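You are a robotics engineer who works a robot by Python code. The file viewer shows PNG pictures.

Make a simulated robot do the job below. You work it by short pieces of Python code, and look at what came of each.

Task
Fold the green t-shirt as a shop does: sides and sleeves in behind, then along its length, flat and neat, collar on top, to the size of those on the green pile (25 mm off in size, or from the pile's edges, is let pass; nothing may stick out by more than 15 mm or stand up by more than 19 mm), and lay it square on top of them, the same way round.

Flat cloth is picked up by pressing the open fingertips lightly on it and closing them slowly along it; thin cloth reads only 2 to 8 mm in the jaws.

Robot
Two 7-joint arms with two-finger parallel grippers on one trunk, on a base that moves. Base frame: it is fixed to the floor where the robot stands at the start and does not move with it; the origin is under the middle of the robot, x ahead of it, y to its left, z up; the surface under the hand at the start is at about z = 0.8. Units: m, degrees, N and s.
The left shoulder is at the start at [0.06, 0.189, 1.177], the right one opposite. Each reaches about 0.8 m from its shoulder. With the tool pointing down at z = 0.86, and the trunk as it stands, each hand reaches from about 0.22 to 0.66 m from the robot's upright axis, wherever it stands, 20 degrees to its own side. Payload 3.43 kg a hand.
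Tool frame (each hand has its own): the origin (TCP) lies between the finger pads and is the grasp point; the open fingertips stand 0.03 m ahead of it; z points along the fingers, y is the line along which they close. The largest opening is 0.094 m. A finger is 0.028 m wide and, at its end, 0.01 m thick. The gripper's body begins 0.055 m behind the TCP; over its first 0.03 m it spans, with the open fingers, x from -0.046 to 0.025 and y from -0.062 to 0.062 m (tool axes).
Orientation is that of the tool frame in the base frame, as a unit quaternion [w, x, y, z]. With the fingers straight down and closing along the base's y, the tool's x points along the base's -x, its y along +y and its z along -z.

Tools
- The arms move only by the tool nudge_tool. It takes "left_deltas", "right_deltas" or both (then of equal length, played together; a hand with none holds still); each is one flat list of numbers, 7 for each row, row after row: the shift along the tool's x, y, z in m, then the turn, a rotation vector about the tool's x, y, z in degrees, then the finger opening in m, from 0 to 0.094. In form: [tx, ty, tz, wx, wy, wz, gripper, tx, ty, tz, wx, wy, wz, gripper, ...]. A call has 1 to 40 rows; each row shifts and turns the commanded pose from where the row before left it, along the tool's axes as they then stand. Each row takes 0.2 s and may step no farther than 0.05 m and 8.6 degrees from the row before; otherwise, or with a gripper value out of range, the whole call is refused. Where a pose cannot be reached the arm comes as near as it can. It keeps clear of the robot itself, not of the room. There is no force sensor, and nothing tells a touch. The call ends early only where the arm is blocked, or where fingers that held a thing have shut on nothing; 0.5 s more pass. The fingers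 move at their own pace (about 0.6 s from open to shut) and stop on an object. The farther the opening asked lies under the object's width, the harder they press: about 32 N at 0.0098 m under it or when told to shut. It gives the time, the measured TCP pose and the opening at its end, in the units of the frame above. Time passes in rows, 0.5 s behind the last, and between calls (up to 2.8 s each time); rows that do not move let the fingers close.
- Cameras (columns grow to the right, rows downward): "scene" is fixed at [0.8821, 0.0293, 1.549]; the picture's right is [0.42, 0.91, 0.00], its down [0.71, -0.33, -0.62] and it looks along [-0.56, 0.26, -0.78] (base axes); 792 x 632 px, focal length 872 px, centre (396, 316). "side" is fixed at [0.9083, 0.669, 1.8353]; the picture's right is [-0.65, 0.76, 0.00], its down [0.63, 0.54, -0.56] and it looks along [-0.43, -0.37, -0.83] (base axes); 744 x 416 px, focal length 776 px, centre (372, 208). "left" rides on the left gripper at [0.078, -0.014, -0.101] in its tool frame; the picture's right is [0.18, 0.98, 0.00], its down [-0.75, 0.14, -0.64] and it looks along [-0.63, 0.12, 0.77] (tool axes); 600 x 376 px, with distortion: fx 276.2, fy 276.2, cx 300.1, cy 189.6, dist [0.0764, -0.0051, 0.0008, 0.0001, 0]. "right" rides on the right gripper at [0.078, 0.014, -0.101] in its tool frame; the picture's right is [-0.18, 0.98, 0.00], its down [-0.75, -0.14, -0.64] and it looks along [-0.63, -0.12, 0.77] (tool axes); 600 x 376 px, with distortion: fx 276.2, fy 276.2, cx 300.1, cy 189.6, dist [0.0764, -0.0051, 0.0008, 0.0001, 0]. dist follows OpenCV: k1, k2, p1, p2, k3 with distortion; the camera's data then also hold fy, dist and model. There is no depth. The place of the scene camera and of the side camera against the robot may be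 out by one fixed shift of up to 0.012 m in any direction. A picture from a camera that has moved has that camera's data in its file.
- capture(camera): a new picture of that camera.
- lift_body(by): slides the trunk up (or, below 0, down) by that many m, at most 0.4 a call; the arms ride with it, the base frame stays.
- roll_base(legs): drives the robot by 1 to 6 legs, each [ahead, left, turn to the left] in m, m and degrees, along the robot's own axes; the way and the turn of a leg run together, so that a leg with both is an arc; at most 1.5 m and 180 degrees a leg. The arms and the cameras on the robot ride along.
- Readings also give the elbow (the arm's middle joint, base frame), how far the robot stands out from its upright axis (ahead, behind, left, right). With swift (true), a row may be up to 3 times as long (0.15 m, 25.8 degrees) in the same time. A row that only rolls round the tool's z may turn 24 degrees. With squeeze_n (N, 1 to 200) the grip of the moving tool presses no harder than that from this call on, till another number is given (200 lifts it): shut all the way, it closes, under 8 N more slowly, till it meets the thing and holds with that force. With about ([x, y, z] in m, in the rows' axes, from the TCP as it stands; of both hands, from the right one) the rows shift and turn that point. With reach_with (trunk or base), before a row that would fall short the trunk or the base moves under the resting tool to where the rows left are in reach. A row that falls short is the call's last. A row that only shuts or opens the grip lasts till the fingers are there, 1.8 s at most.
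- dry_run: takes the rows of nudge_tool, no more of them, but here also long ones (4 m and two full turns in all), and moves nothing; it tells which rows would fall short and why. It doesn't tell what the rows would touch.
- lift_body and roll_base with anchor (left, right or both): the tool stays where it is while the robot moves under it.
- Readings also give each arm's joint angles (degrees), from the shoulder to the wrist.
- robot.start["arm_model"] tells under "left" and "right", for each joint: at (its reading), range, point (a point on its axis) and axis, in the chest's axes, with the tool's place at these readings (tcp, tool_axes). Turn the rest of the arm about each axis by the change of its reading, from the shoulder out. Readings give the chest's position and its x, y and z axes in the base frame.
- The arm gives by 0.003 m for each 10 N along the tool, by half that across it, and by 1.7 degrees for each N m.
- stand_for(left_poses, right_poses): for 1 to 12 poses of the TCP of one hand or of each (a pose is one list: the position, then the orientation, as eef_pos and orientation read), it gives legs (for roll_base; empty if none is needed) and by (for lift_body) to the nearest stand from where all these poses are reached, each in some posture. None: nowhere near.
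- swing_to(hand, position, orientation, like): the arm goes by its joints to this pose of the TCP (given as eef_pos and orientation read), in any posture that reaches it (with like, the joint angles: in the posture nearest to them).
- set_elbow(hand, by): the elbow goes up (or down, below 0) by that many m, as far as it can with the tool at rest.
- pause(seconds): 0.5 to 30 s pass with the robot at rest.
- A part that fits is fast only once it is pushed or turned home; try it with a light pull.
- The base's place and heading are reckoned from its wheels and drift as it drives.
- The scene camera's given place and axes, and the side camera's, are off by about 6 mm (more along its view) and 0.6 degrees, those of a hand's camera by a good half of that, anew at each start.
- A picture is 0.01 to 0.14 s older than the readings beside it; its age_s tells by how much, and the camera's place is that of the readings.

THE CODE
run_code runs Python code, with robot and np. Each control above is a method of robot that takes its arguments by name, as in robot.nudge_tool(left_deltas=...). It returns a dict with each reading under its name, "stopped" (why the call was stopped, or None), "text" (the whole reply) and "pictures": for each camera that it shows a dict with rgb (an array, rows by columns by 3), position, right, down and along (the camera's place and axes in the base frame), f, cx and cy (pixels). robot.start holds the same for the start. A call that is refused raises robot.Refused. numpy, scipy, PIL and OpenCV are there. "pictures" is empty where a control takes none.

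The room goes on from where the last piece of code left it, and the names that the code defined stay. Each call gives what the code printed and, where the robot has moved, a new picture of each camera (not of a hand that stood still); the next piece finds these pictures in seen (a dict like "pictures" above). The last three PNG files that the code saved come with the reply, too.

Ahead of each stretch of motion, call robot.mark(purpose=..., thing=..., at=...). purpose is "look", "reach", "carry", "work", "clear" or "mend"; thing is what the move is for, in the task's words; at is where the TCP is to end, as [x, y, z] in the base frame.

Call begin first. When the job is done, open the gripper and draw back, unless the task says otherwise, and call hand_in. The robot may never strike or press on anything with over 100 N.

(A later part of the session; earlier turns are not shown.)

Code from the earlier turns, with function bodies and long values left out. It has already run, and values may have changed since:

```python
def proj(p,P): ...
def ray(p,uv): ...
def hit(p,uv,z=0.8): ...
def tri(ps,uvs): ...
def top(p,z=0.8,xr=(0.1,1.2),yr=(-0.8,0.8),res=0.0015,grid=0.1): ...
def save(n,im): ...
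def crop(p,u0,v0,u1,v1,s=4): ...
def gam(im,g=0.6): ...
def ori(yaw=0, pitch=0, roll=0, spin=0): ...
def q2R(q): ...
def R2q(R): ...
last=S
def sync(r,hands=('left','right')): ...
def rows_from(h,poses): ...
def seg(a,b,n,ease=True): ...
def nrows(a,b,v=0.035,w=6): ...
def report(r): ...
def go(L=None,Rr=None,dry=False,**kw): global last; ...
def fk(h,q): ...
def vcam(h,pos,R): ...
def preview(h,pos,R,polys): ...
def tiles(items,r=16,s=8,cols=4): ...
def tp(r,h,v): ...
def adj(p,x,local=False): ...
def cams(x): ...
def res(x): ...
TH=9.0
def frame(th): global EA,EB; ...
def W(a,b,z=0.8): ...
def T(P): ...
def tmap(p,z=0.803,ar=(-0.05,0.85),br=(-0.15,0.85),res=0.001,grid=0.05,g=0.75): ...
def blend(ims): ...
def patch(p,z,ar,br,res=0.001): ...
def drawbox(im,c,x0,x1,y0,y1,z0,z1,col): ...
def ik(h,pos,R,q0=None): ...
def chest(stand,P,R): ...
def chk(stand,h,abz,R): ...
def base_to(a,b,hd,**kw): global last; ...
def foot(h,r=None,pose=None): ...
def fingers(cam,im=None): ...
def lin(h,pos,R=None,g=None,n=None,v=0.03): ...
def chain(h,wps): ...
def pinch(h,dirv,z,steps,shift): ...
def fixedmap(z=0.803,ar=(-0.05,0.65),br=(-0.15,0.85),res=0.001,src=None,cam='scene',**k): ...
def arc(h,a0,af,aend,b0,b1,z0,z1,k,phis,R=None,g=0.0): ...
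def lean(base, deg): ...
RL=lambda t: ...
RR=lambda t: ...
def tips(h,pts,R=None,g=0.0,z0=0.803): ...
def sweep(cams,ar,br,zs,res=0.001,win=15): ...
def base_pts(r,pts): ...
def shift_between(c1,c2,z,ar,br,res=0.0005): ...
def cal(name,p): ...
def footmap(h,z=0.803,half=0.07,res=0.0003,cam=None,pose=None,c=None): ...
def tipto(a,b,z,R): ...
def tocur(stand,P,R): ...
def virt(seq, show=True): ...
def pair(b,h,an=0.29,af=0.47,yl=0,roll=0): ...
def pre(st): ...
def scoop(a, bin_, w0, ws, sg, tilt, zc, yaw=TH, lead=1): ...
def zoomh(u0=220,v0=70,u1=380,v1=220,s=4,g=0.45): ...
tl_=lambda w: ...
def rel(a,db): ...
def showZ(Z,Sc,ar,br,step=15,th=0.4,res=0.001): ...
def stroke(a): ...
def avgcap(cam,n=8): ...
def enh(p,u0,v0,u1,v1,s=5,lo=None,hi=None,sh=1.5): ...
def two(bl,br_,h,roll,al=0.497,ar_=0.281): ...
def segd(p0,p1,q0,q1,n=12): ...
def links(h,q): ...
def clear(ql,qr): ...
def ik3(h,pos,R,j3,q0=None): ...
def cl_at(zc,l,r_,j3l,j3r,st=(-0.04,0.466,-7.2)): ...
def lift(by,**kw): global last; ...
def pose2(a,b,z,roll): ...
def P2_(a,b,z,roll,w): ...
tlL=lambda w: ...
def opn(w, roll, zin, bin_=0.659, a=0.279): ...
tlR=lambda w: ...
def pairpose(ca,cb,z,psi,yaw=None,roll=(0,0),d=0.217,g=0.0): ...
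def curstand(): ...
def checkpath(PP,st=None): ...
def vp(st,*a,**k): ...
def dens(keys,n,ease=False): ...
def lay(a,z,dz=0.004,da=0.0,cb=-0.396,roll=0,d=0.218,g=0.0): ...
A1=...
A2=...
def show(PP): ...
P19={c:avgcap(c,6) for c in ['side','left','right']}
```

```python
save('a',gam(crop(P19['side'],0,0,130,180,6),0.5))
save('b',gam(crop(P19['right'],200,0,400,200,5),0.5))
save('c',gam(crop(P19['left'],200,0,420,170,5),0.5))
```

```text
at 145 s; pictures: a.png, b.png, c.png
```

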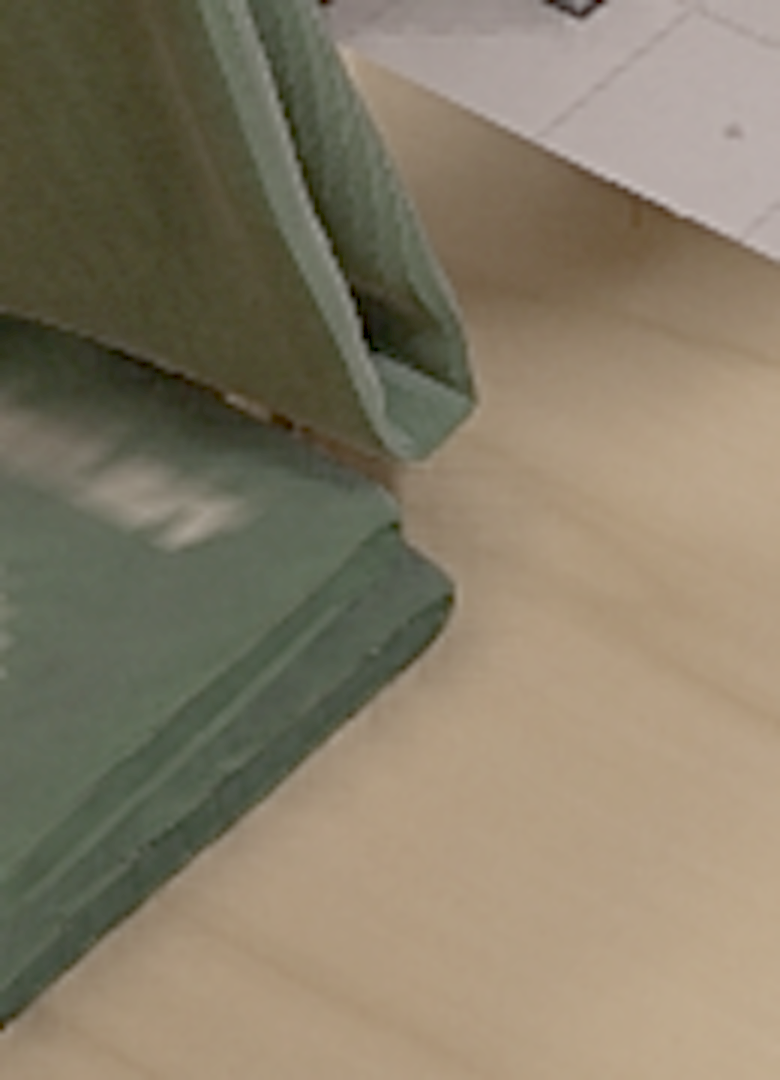

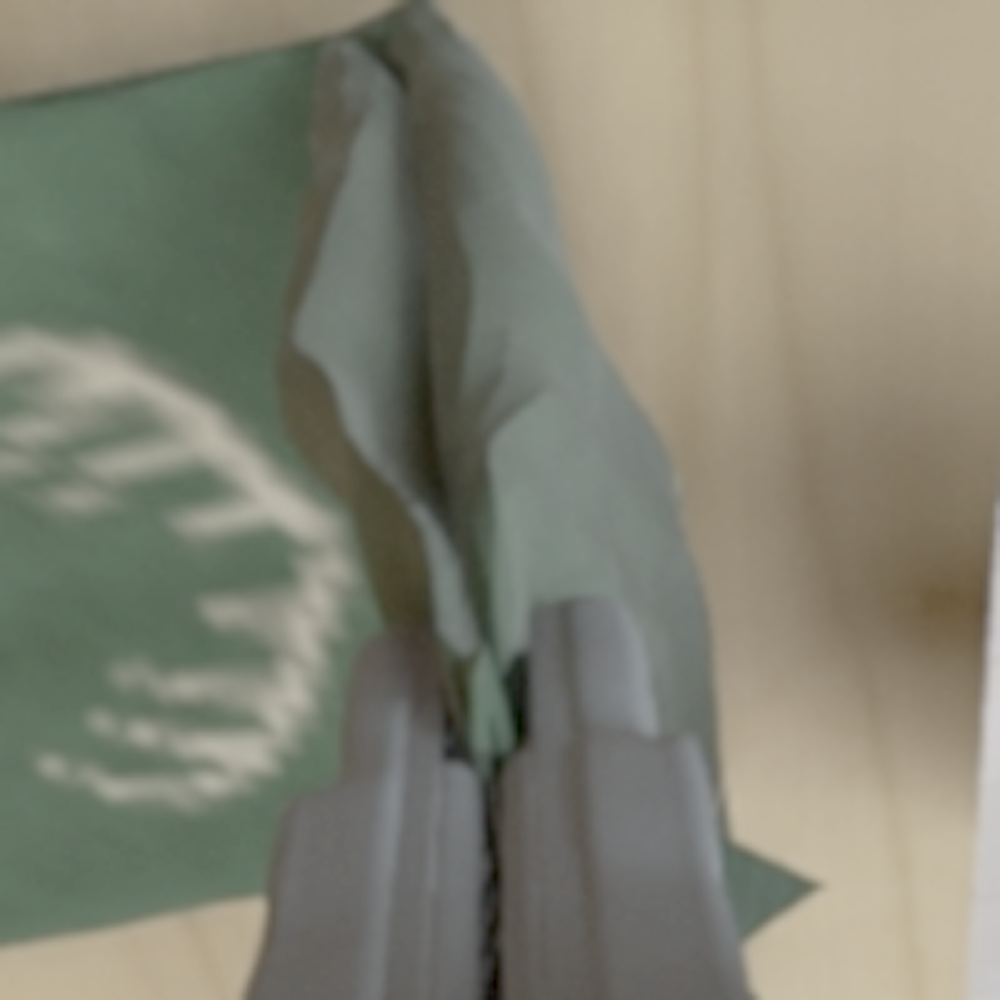

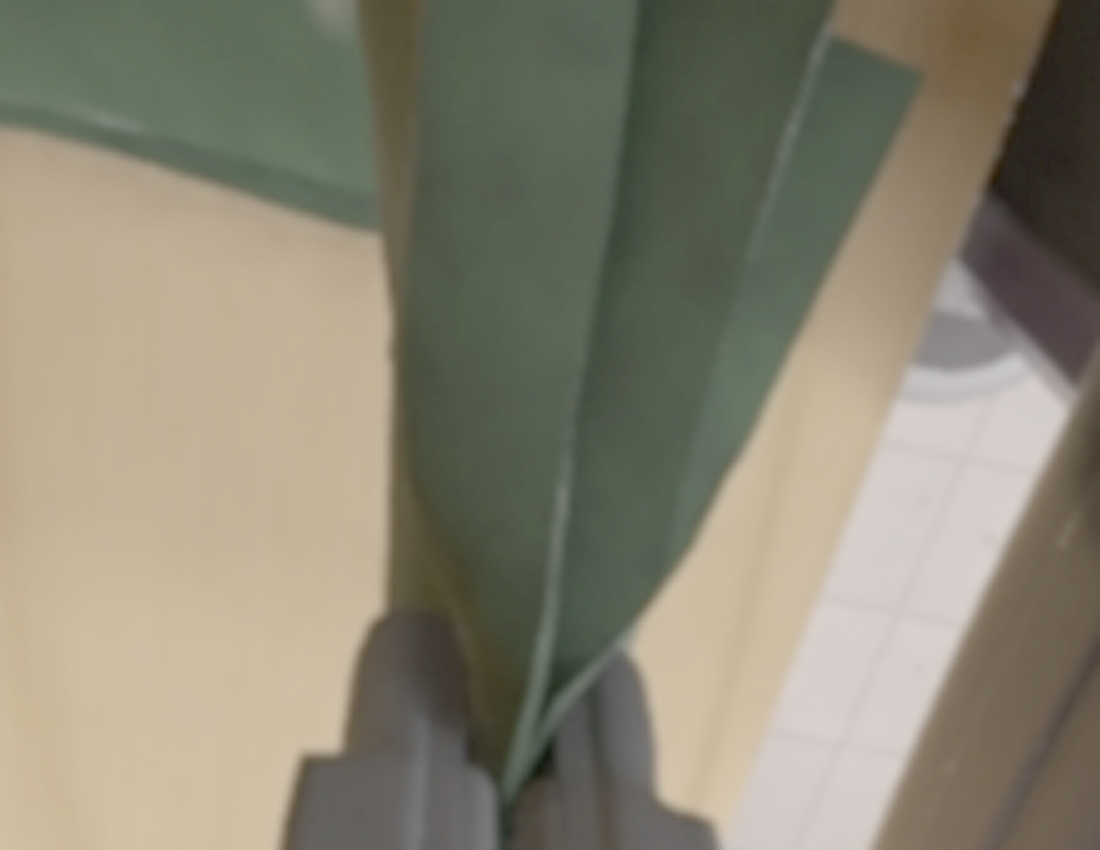

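```python
S=cal('side',P19['side'])
for nm,uv in [('bot far',(69.2-.4,77-.4)),('bot near',(79.7-.4,67-.4)),('top shirt',(66.7-.4,86.7-.4)),('low shirt',(75.8-.4,99-.4))]:
    print(nm,[np.round(T(hit(S,uv,z)),3).tolist() for z in (0.82,0.84,0.855,0.87)])
Lc=P19['left']; Rc=P19['right']
for nm,uv in [('L near corner',(200+920/5,72/5)),('L near corner2',(200+835/5,37/5))]:
    print(nm,[np.round(T(hit(Lc,uv,z)),3).tolist() for z in (0.82,0.84,0.855,0.87)])
for nm,uv in [('R corner',(200+820/5,887/5))]:
    print(nm,[np.round(T(hit(Rc,uv,z)),3).tolist() for z in (0.80,0.82,0.84,0.855,0.87,0.9)])
save('a',tmap(Rc,0.84,(0.05,0.55),(-0.62,-0.15),0.0005,0.05,0.55))
save('b',tmap(Lc,0.84,(0.05,0.55),(-0.45,-0.1),0.0005,0.05,0.55))
```

```text
bot far [[0.13, -0.288, 0.82], [0.141, -0.269, 0.84], [0.149, -0.255, 0.855], [0.157, -0.24, 0.87]]
bot near [[0.102, -0.29, 0.82], [0.114, -0.27, 0.84], [0.122, -0.256, 0.855], [0.131, -0.242, 0.87]]
top shirt [[0.15, -0.275, 0.82], [0.16, -0.257, 0.84], [0.168, -0.242, 0.855], [0.176, -0.228, 0.87]]
low shirt [[0.163, -0.241, 0.82], [0.173, -0.223, 0.84], [0.181, -0.209, 0.855], [0.189, -0.196, 0.87]]
L near corner [[0.033, -0.319, 0.82], [0.038, -0.321, 0.84], [0.042, -0.323, 0.855], [0.046, -0.324, 0.87]]
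L near corner2 [[0.058, -0.323, 0.82], [0.062, -0.324, 0.84], [0.065, -0.326, 0.855], [0.069, -0.327, 0.87]]
R corner [[0.058, -0.201, 0.8], [0.061, -0.217, 0.82], [0.064, -0.233, 0.84], [0.066, -0.245, 0.855], [0.068, -0.257, 0.87], [0.073, -0.282, 0.9]]
at 145 s; pictures: a.png, b.png
```

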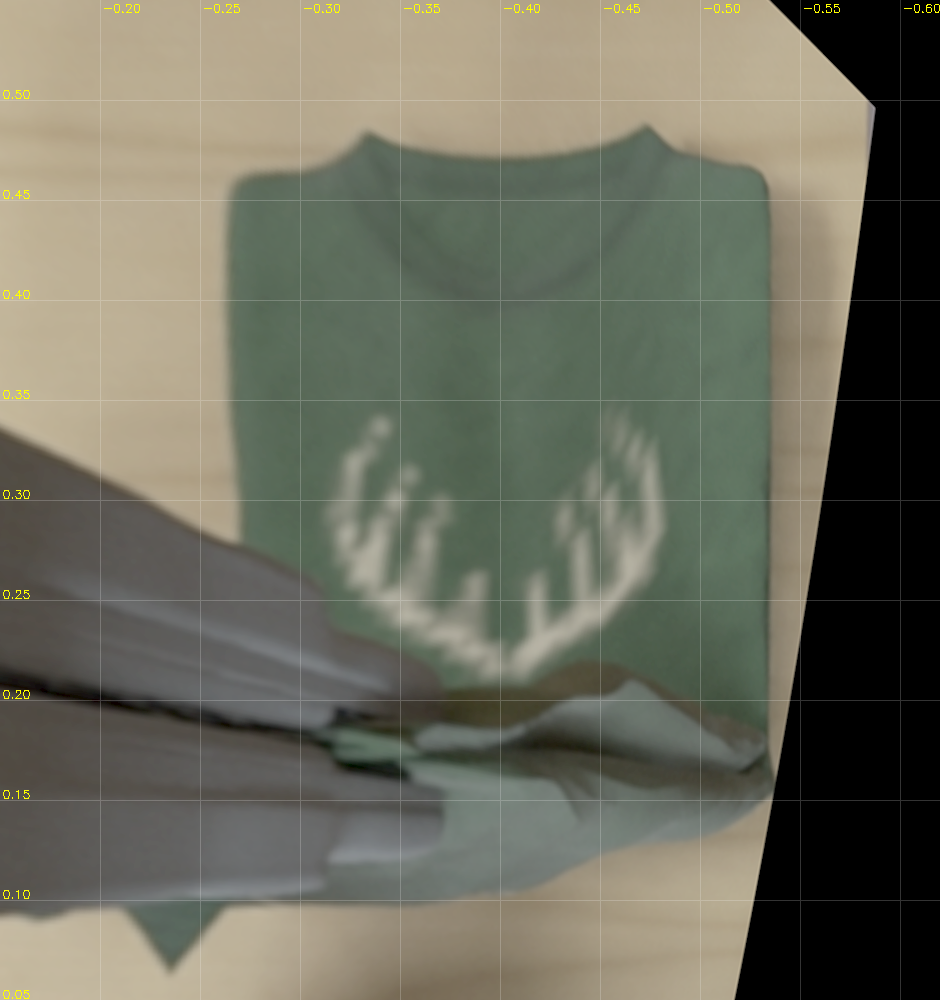

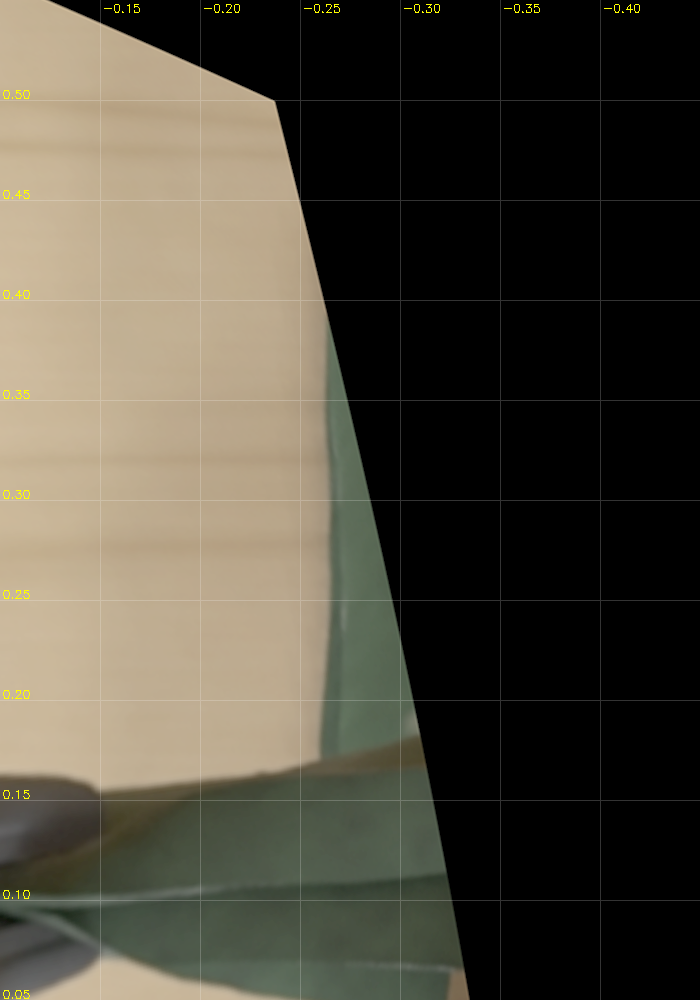

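```python
def lay2(a,z,tw,dz=0.004,cb=-0.396,d=0.218,g=0.0,fy=1.0):
    psi=90.0-tw
    u=np.array([np.cos(np.radians(psi)),np.sin(np.radians(psi))])*d/2
    Rl=ori(TH+90.5-tw*fy,0,0)
    return (tipto(a+u[0],cb+u[1],z-dz/2,Rl),Rl,g),(tipto(a-u[0],cb-u[1],z+dz/2,Rl),Rl,g)
B1=[lay2(0.140,1.136,2),lay2(0.138,1.135,5.5),lay2(0.137,1.133,9),lay2(0.137,1.130,11),lay2(0.137,1.126,11),lay2(0.138,1.121,11)]
B2=[lay2(0.144,1.115,11),lay2(0.160,1.105,10.5),lay2(0.183,1.089,9.5),lay2(0.209,1.067,8),lay2(0.235,1.042,6.5),lay2(0.26,1.016,5),lay2(0.285,0.99,3.5),lay2(0.31,0.964,2),lay2(0.335,0.938,1),lay2(0.36,0.912,0),lay2(0.383,0.891,0),lay2(0.402,0.873,-0.5),lay2(0.415,0.863,-0.5)]
PP=B1+B2
show(PP)
r=go([p[0] for p in PP],[p[1] for p in PP],dry=True)
print([ (j['range']) for j in robot.start['arm_model']['right']['joints']] if 'joints' in robot.start['arm_model']['right'] else robot.start['arm_model']['right'])
```

```text
[array([ 0.144, -0.287,  1.134]), array([ 0.136, -0.505,  1.138])]
[array([ 0.148, -0.288,  1.133]), array([ 0.128, -0.504,  1.137])]
[array([ 0.154, -0.288,  1.131]), array([ 0.12 , -0.504,  1.135])]
[array([ 0.158, -0.289,  1.128]), array([ 0.116, -0.503,  1.132])]
[array([ 0.158, -0.289,  1.124]), array([ 0.116, -0.503,  1.128])]
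[array([ 0.159, -0.289,  1.119]), array([ 0.117, -0.503,  1.123])]
[array([ 0.165, -0.289,  1.113]), array([ 0.123, -0.503,  1.117])]
[array([ 0.18 , -0.289,  1.103]), array([ 0.14 , -0.503,  1.107])]
[array([ 0.201, -0.288,  1.087]), array([ 0.165, -0.504,  1.091])]
[array([ 0.224, -0.288,  1.065]), array([ 0.194, -0.504,  1.069])]
[array([ 0.247, -0.288,  1.04 ]), array([ 0.223, -0.504,  1.044])]
[array([ 0.269, -0.287,  1.014]), array([ 0.251, -0.505,  1.018])]
[array([ 0.292, -0.287,  0.988]), array([ 0.278, -0.505,  0.992])]
[array([ 0.314, -0.287,  0.962]), array([ 0.306, -0.505,  0.966])]
[array([ 0.337, -0.287,  0.936]), array([ 0.333, -0.505,  0.94 ])]
[array([ 0.36 , -0.287,  0.91 ]), array([ 0.36 , -0.505,  0.914])]
[array([ 0.383, -0.287,  0.889]), array([ 0.383, -0.505,  0.893])]
[array([ 0.401, -0.287,  0.871]), array([ 0.403, -0.505,  0.875])]
[array([ 0.414, -0.287,  0.861]), array([ 0.416, -0.505,  0.865])]
right hand would fall short: row 2, 3 (row 2: joint 2, 4 at its end (1 is at the shoulder); short by 0.009 m and 3.0 degrees; another posture of the arm reaches the last pose; with reach_with the robot looks for a place from which the rows are in reach)
{'at': [-38.14, 17.44, 19.11, 105.83, 0.31, 38.05, 38.07], 'range': [[-129.0, 129.0], [-18.0, 155.0], [-26.0, 95.0], [2.0, 147.0], [-164.0, 164.0], [-115.0, 55.0], [-172.0, 172.0]], 'point': [[0.0587, -0.1901, -0.0998], [0.0586, -0.1902, 0.0002], [0.0959, -0.161, 0.1518], [0.192, -0.0856, 0.2589], [0.2552, -0.0359, 0.2116], [0.3437, 0.0336, 0.0661], [0.3432, 0.0335, -0.0039]], 'axis': [[0.0012, 0.0012, -1.0], [-0.6176, 0.7865, 0.0002], [-0.6176, 0.7865, 0.0002], [-0.6176, 0.7865, 0.0002], [0.481, 0.3779, -0.7911], [-0.6142, 0.7891, 0.0035], [-0.0068, -0.0009, -1.0]], 'slides': [False, False, False, False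, False, False, False], 'tcp': [0.3423, 0.0334, -0.1389], 'tool_axes': [[-1.0, 0.0031, 0.0068], [0.0031, 1.0, -0.0009], [-0.0068, -0.0009, -1.0]]}
at 145 s; pictures: scene, side
```

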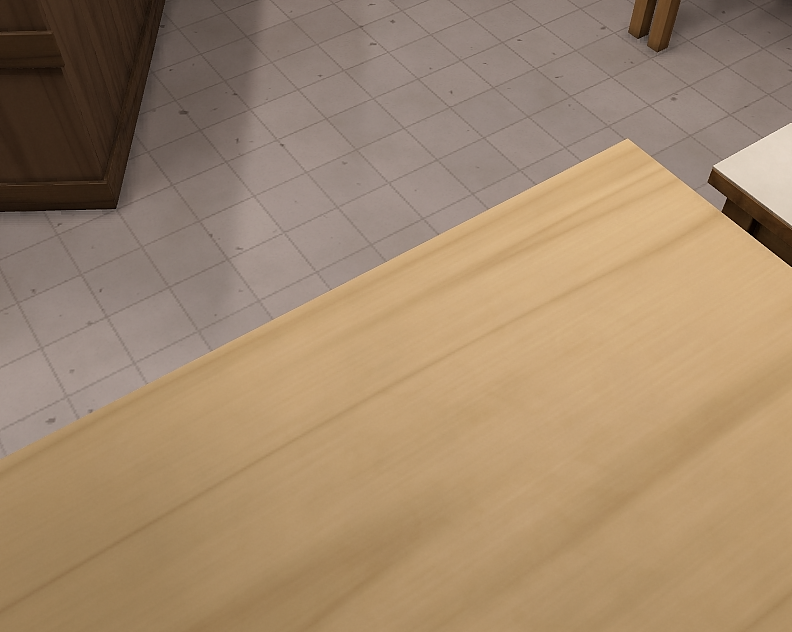

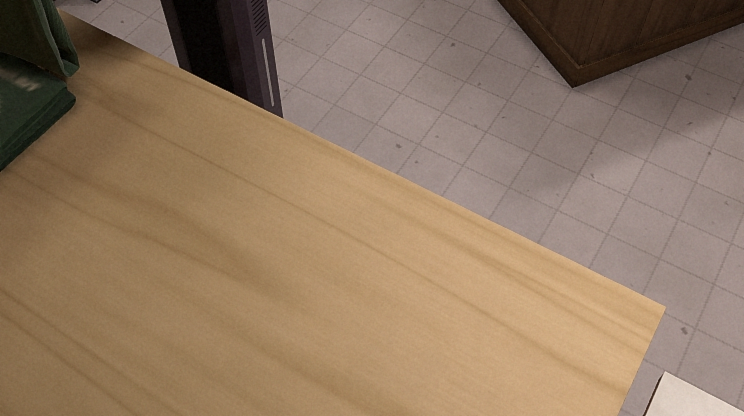

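```python
def lay3(a,z,tw,lr=0,ll=0,dz=0.004,cb=-0.396,d=0.218,g=0.0,fy=1.0):
    psi=90.0-tw
    u=np.array([np.cos(np.radians(psi)),np.sin(np.radians(psi))])*d/2
    R0=ori(TH+90.5-tw*fy,0,0); Rl=lean(R0,ll); Rr_=lean(R0,lr)
    return (tipto(a+u[0],cb+u[1],z-dz/2,Rl),Rl,g),(tipto(a-u[0],cb-u[1],z+dz/2,Rr_),Rr_,g)
B1=[lay3(0.141,1.136,1.5,-2),lay3(0.140,1.135,4.5,-5),lay3(0.140,1.133,7.5,-7.5),lay3(0.140,1.130,9.5,-9),lay3(0.140,1.126,10,-9),lay3(0.141,1.121,10,-9)]
B2=[lay3(0.146,1.115,10,-9),lay3(0.161,1.105,9.5,-9,-2),lay3(0.184,1.089,8.5,-9,-4),lay3(0.209,1.067,7.5,-9,-6),lay3(0.235,1.042,6,-9,-8),lay3(0.26,1.016,4.5,-9,-9),lay3(0.285,0.99,3,-9,-9),lay3(0.31,0.964,2,-9,-9),lay3(0.335,0.938,1,-9,-9),lay3(0.36,0.912,0,-9,-9),lay3(0.383,0.891,0,-9,-9),lay3(0.402,0.873,-0.5,-9,-9),lay3(0.415,0.863,-0.5,-9,-9)]
PP=B1+B2
show(PP[:7])
r=go([p[0] for p in PP],[p[1] for p in PP],dry=True)
checkpath(PP)
```

```text
[array([ 0.144, -0.287,  1.134]), array([ 0.138, -0.505,  1.138])]
[array([ 0.149, -0.287,  1.133]), array([ 0.131, -0.505,  1.137])]
[array([ 0.154, -0.288,  1.131]), array([ 0.126, -0.504,  1.135])]
[array([ 0.158, -0.288,  1.128]), array([ 0.122, -0.504,  1.132])]
[array([ 0.159, -0.289,  1.124]), array([ 0.121, -0.503,  1.128])]
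[array([ 0.16 , -0.289,  1.119]), array([ 0.122, -0.503,  1.123])]
[array([ 0.165, -0.289,  1.113]), array([ 0.127, -0.503,  1.117])]
every row is in reach
[-50  -4  16 125   0  42 139] [  14  -14    6  147   -1   43 -102] 0 0 (63, 'cam', 'hand')
[-49  -3  16 125   0  42 135] [ 13 -13   6 146  -2  45 -98] 0 0 (63, 'cam', 'hand')
[-49  -3  16 124   0  42 132] [ 13 -11   6 146  -2  47 -94] 0 0 (62, 'cam', 'hand')
[-48  -2  16 124   0  42 129] [ 13 -10   6 146  -3  47 -92] 0 0 (61, 'cam', 'hand')
[-48  -1  16 124   0  41 128] [ 13 -10   6 147  -3  46 -91] 0 0 (61, 'cam', 'hand')
[-48   0  16 124   0  40 128] [ 13  -8   6 147  -3  44 -91] 0 0 (61, 'cam', 'hand')
[-47   1  16 124   0  38 127] [ 12  -6   6 147  -3  42 -91] 0 0 (61, 'cam', 'hand')
[-44   5  16 122   2  39 123] [ 11  -2   6 145  -3  40 -90] 0 0 (61, 'cam', 'hand')
[-40  10  16 118   4  39 119] [ 10   5   6 141  -3  37 -90] 0 0 (62, 'cam', 'hand')
[-37  17  16 113   6  39 115] [  9  12   6 137  -3  33 -90] 0 0 (62, 'cam', 'hand')
[-34  24  16 108   7  39 112] [  8  20   6 132  -3  31 -91] 0 0 (63, 'cam', 'hand')
[-32  30  16 102   8  39 111] [  8  28   6 126  -3  29 -91] 0 0 (63, 'cam', 'hand')
[-30  36  16  97   7  38 111] [  7  35   6 119  -2  29 -92] 0 0 (63, 'cam', 'hand')
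[-28  42  16  91   7  39 111] [  7  41   6 112  -2  29 -93] 0 0 (63, 'cam', 'hand')
[-27  48  16  84   7  40 111] [  6  48   6 104  -2  31 -94] 0 0 (63, 'cam', 'hand')
[-26  55  16  76   6  41 111] [  6  54   6  96  -2  33 -95] 0 0 (63, 'cam', 'hand')
[-24  61  16  67   5  45 111] [  5  60   6  88  -2  35 -95] 0 0 (63, 'cam', 'hand')
[-24  66  16  58   5  48 111] [  5  65   6  80  -1  38 -95] 0 0 (63, 'cam', 'hand')
[-23  70  16  52   5  51 111] [  5  68   6  74  -1  41 -95] 0 0 (63, 'cam', 'hand')
at 145 s; pictures: scene, side
```

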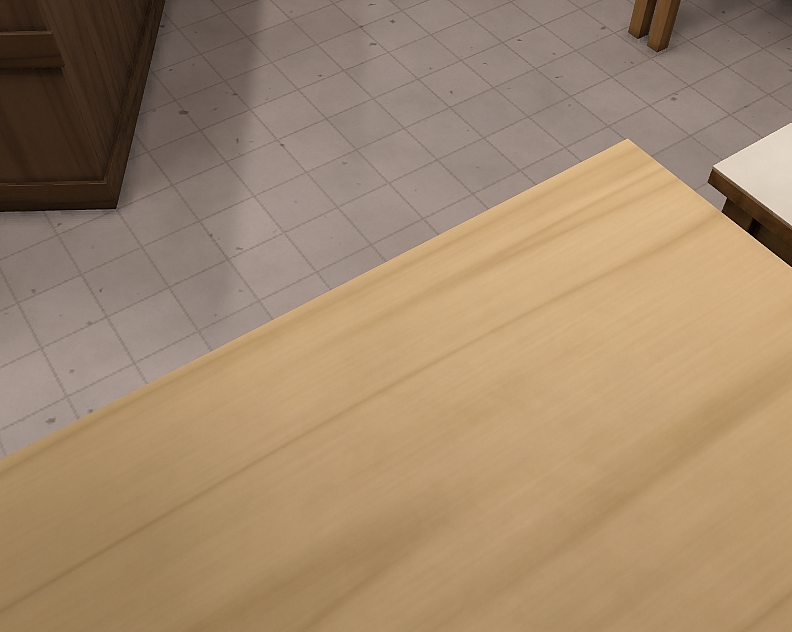

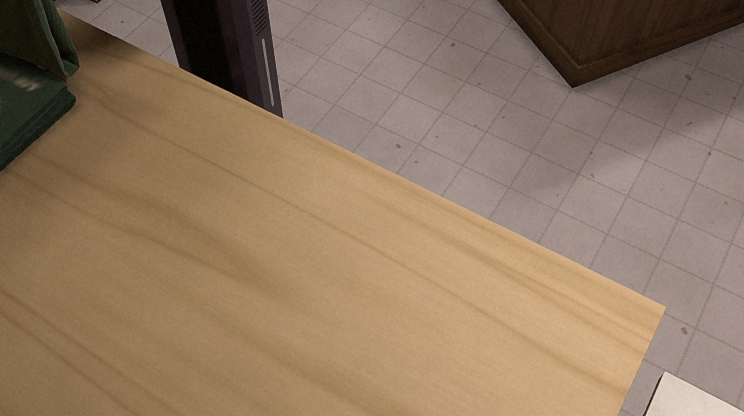

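```python
PP=B1[:5]
r=go([p[0] for p in PP],[p[1] for p in PP])
for h in ['left','right']: print(h,np.round(T(tp(last,h,[0,0,0.03])),4))
P20={c:avgcap(c,6) for c in ['side','left','right']}
save('a',gam(crop(P20['side'],0,0,130,180,6),0.5))
save('b',tmap(P20['right'],0.84,(0.05,0.55),(-0.62,-0.15),0.0005,0.05,0.55))
```

```text
t 146.1 stopped None base [0.3093, -0.3881, 8.9] chest [0.3065, -0.3905, 1.2384]
  left [ 0.5525 -0.3655  1.1531] err mm [ 0.5  1.9 -0.9] ang 0.2 w 0.0067 j [-47.2, -1.5, 17.2, 123.6, 0.1, 40.6, 127.6]
  right [ 0.5523 -0.5812  1.157 ] err mm [-0.6  3.4 -0.6] ang 0.3 w 0.0067 j [11.3, -10.2, 7.2, 146.1, -2.7, 45.6, -89.7]
left [ 0.1597 -0.287   1.1231]
right [ 0.1212 -0.5     1.1274]
at 146 s; pictures: scene, right, left, side, a.png, b.png
```

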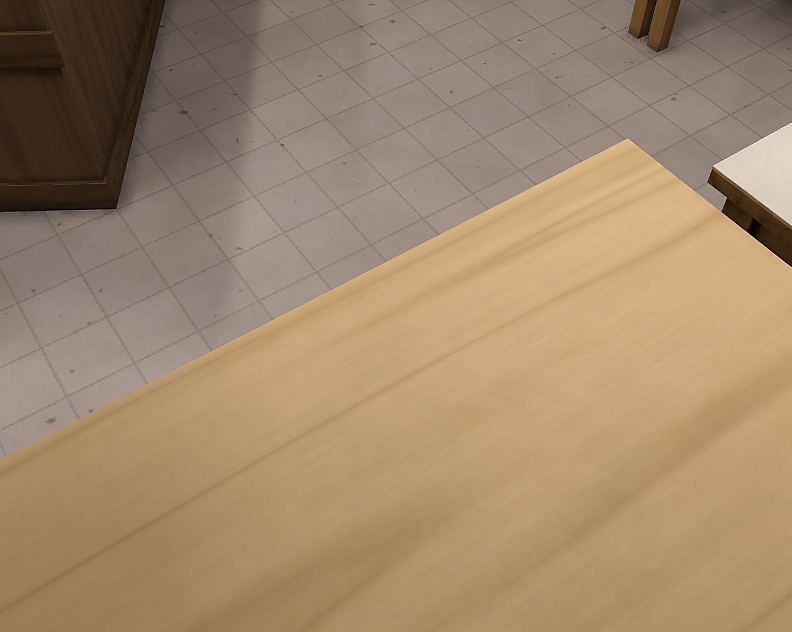

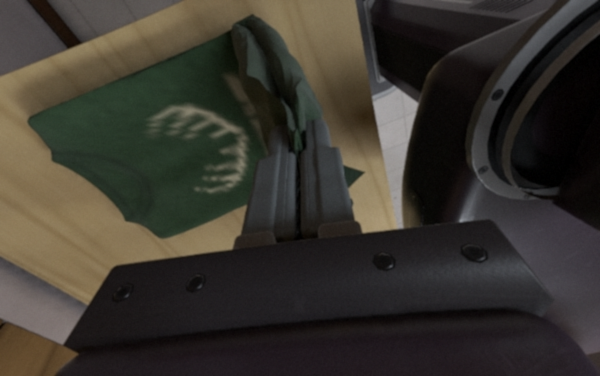

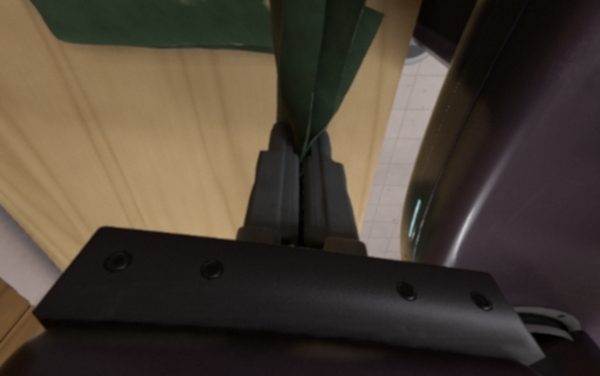

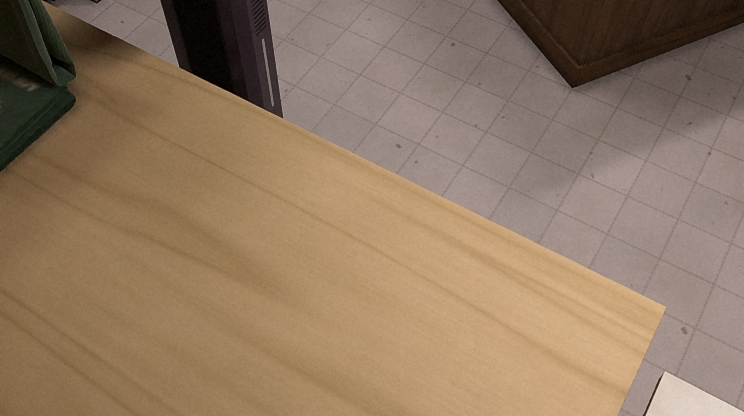

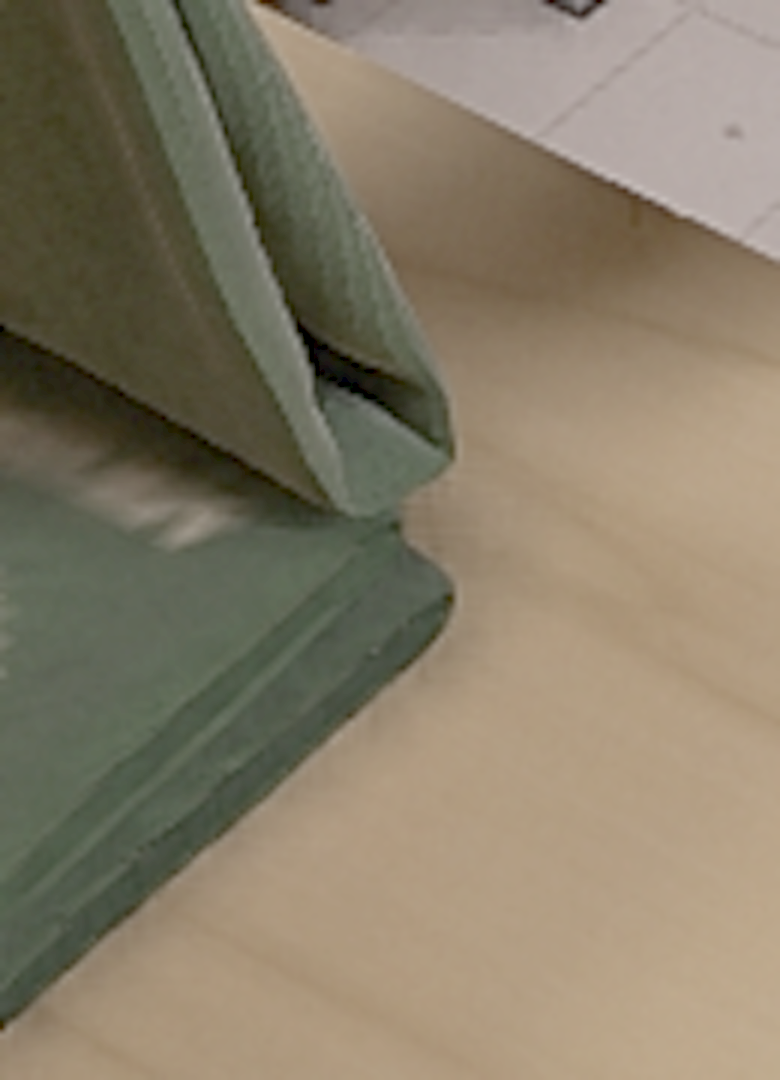

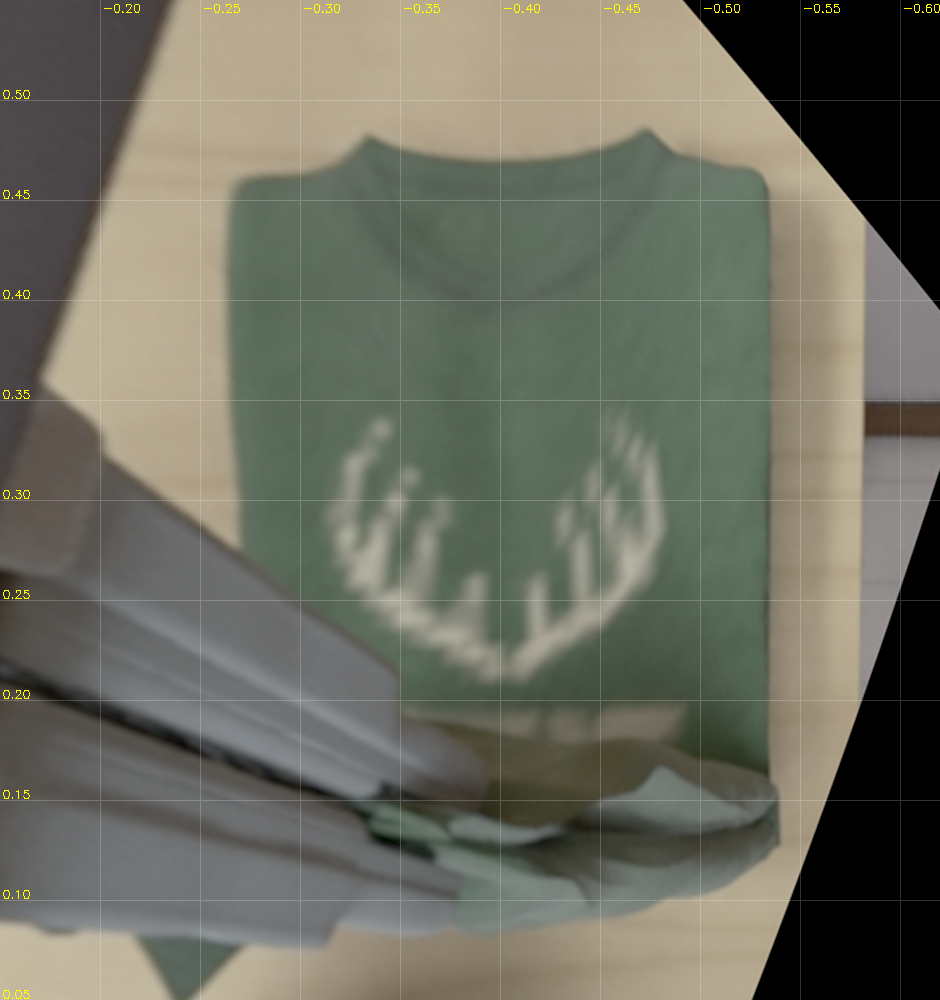

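```python
spec=[(0.141,1.121,10,-9,0),(0.145,1.114,10,-9,0),(0.158,1.104,9.5,-9,-2),(0.181,1.088,8.5,-9,-4),(0.206,1.066,7.5,-9,-6),(0.232,1.041,6,-9,-8),(0.257,1.015,4.5,-9,-9),(0.282,0.989,3,-9,-9),(0.307,0.964,2,-9,-9),(0.332,0.939,1,-9,-9),(0.356,0.916,0,-9,-9),(0.377,0.897,0,-9,-9),(0.392,0.884,-0.5,-9,-9),(0.400,0.878,-0.5,-9,-9)]
PP=[lay3(*s,cb=-0.394,dz=0.004*max(0,1-i/12)) for i,s in enumerate(spec)]
r=go([p[0] for p in PP],[p[1] for p in PP])
for h in ['left','right']: print(h,np.round(T(tp(last,h,[0,0,0.03])),4))
P21={c:avgcap(c,6) for c in ['side','left','right']}
save('a',gam(crop(P21['side'],0,0,130,180,6),0.5))
save('b',np.hstack([gam(P21['left']['rgb'],0.55),gam(P21['right']['rgb'],0.55)]))
```

```text
t 149.7 stopped None base [0.3093, -0.3881, 8.9] chest [0.3096, -0.3903, 1.2384]
  left [ 0.7943 -0.3238  0.907 ] err mm [ 1.   1.7 -0.6] ang 0.4 w 0.0067 j [-23.1, 65.7, 12.8, 63.1, 5.3, 46.5, 110.1]
  right [ 0.8293 -0.5375  0.9071] err mm [ 0.1  3.  -0.5] ang 0.1 w 0.0067 j [4.6, 62.0, 10.0, 78.5, -1.2, 38.5, -94.6]
left [ 0.4004 -0.2837  0.8774]
right [ 0.4014 -0.5001  0.8775]
at 150 s; pictures: scene, right, left, side, a.png, b.png
```

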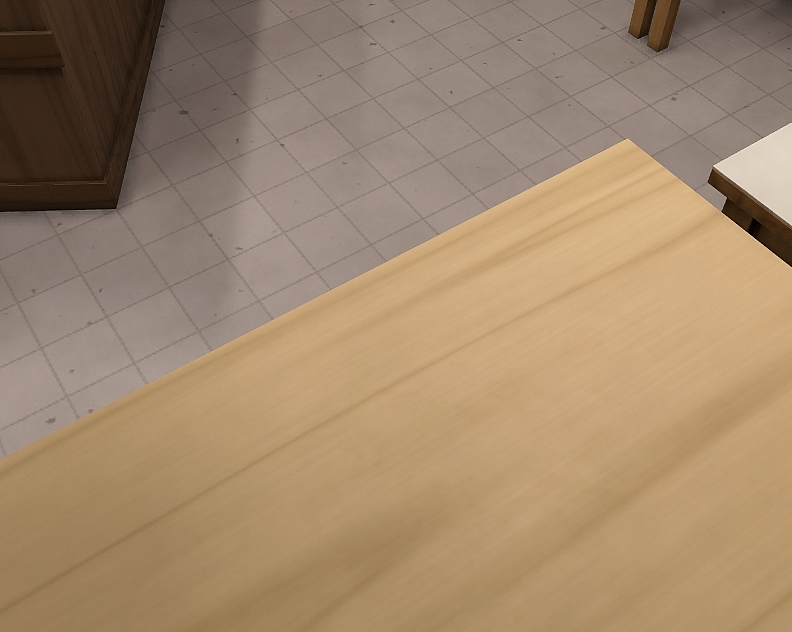

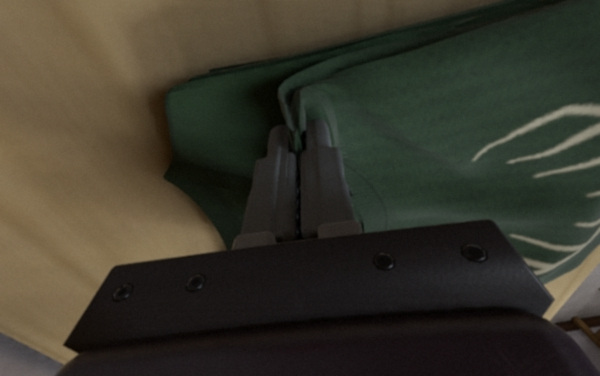

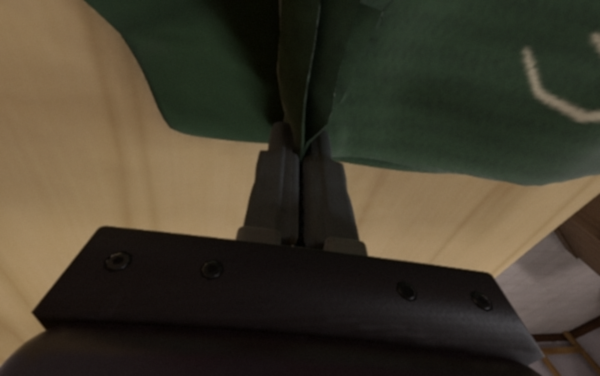

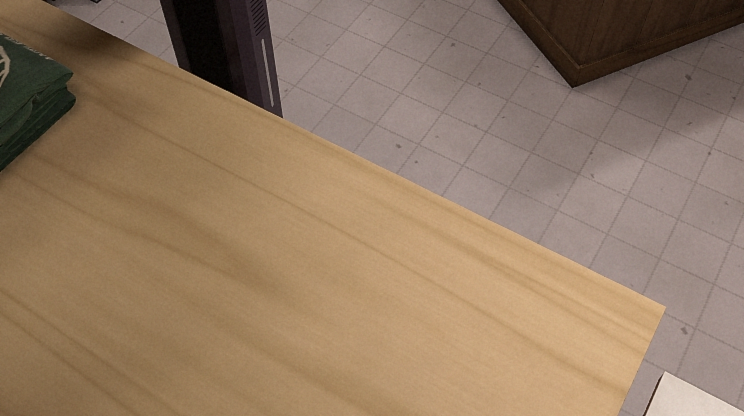

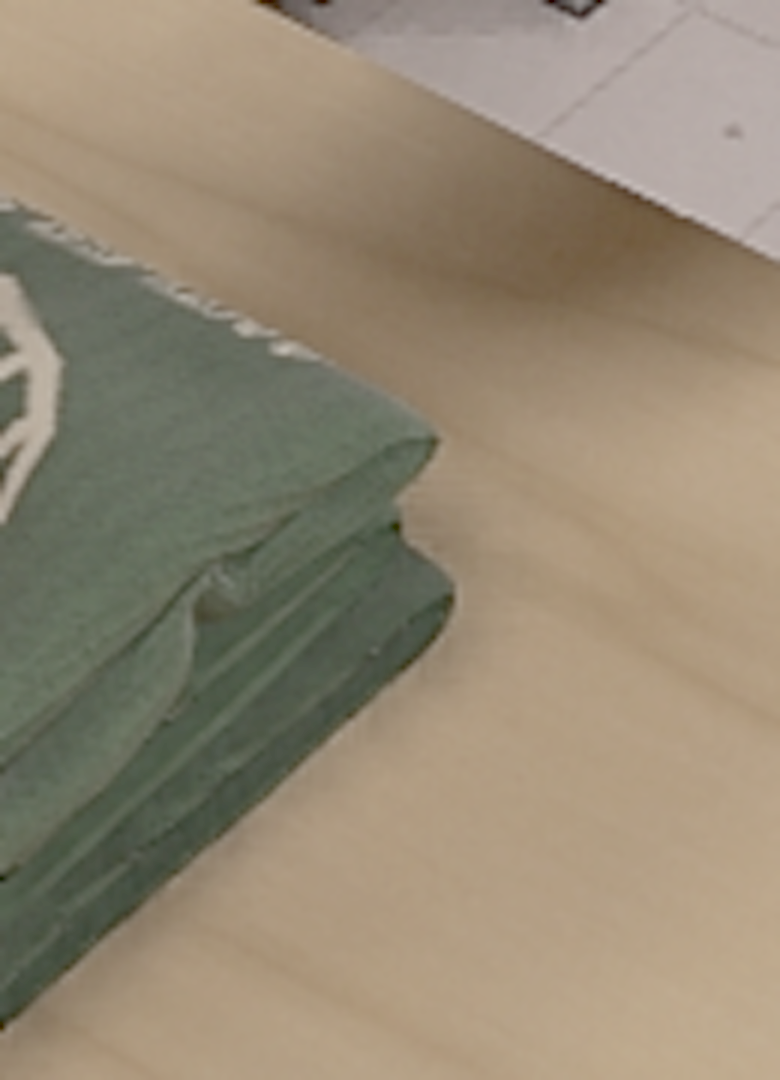

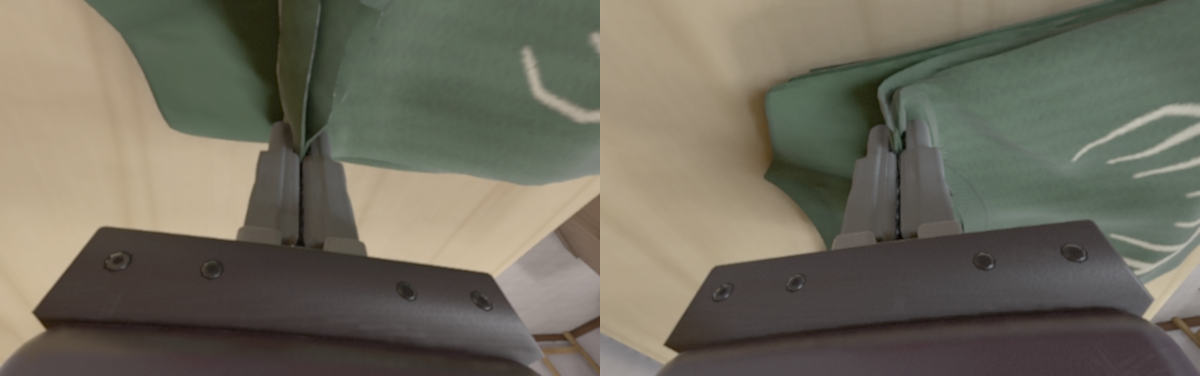

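```python
S=cal('side',P21['side'])
for nm,uv in [('my corner',(440/6-.4,440/6-.4)),('my corner low',(400/6-.4,495/6-.4)),('kink top',(215/6-.4,570/6-.4)),('kink low',(180/6-.4,700/6-.4)),('fold far',(0,200/6-.4))]:
    print(nm,[np.round(T(hit(S,uv,z)),3).tolist() for z in (0.84,0.85,0.86,0.87)])
save('a',np.hstack([tmap(P21['left'],0.86,(0.1,0.55),(-0.45,-0.2),0.0005,0.05,0.5),tmap(P21['right'],0.86,(0.1,0.55),(-0.6,-0.3),0.0005,0.05,0.5)]))
save('b',np.hstack([gam(crop(P21['left'],230,0,430,200,4),0.45),gam(crop(P21['right'],230,30,430,230,4),0.45)]))
save('c',np.hstack([enh(P21['left'],230,0,430,200,4),enh(P21['right'],230,30,430,230,4)]))
```

```text
my corner [[0.131, -0.269, 0.84], [0.136, -0.26, 0.85], [0.142, -0.25, 0.86], [0.147, -0.241, 0.87]]
my corner low [[0.153, -0.264, 0.84], [0.158, -0.254, 0.85], [0.164, -0.245, 0.86], [0.169, -0.235, 0.87]]
kink top [[0.203, -0.288, 0.84], [0.207, -0.278, 0.85], [0.212, -0.269, 0.86], [0.217, -0.259, 0.87]]
kink low [[0.243, -0.261, 0.84], [0.248, -0.251, 0.85], [0.252, -0.242, 0.86], [0.257, -0.232, 0.87]]
fold far [[0.126, -0.454, 0.84], [0.132, -0.443, 0.85], [0.137, -0.431, 0.86], [0.143, -0.42, 0.87]]
at 150 s; pictures: a.png, b.png, c.png
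```

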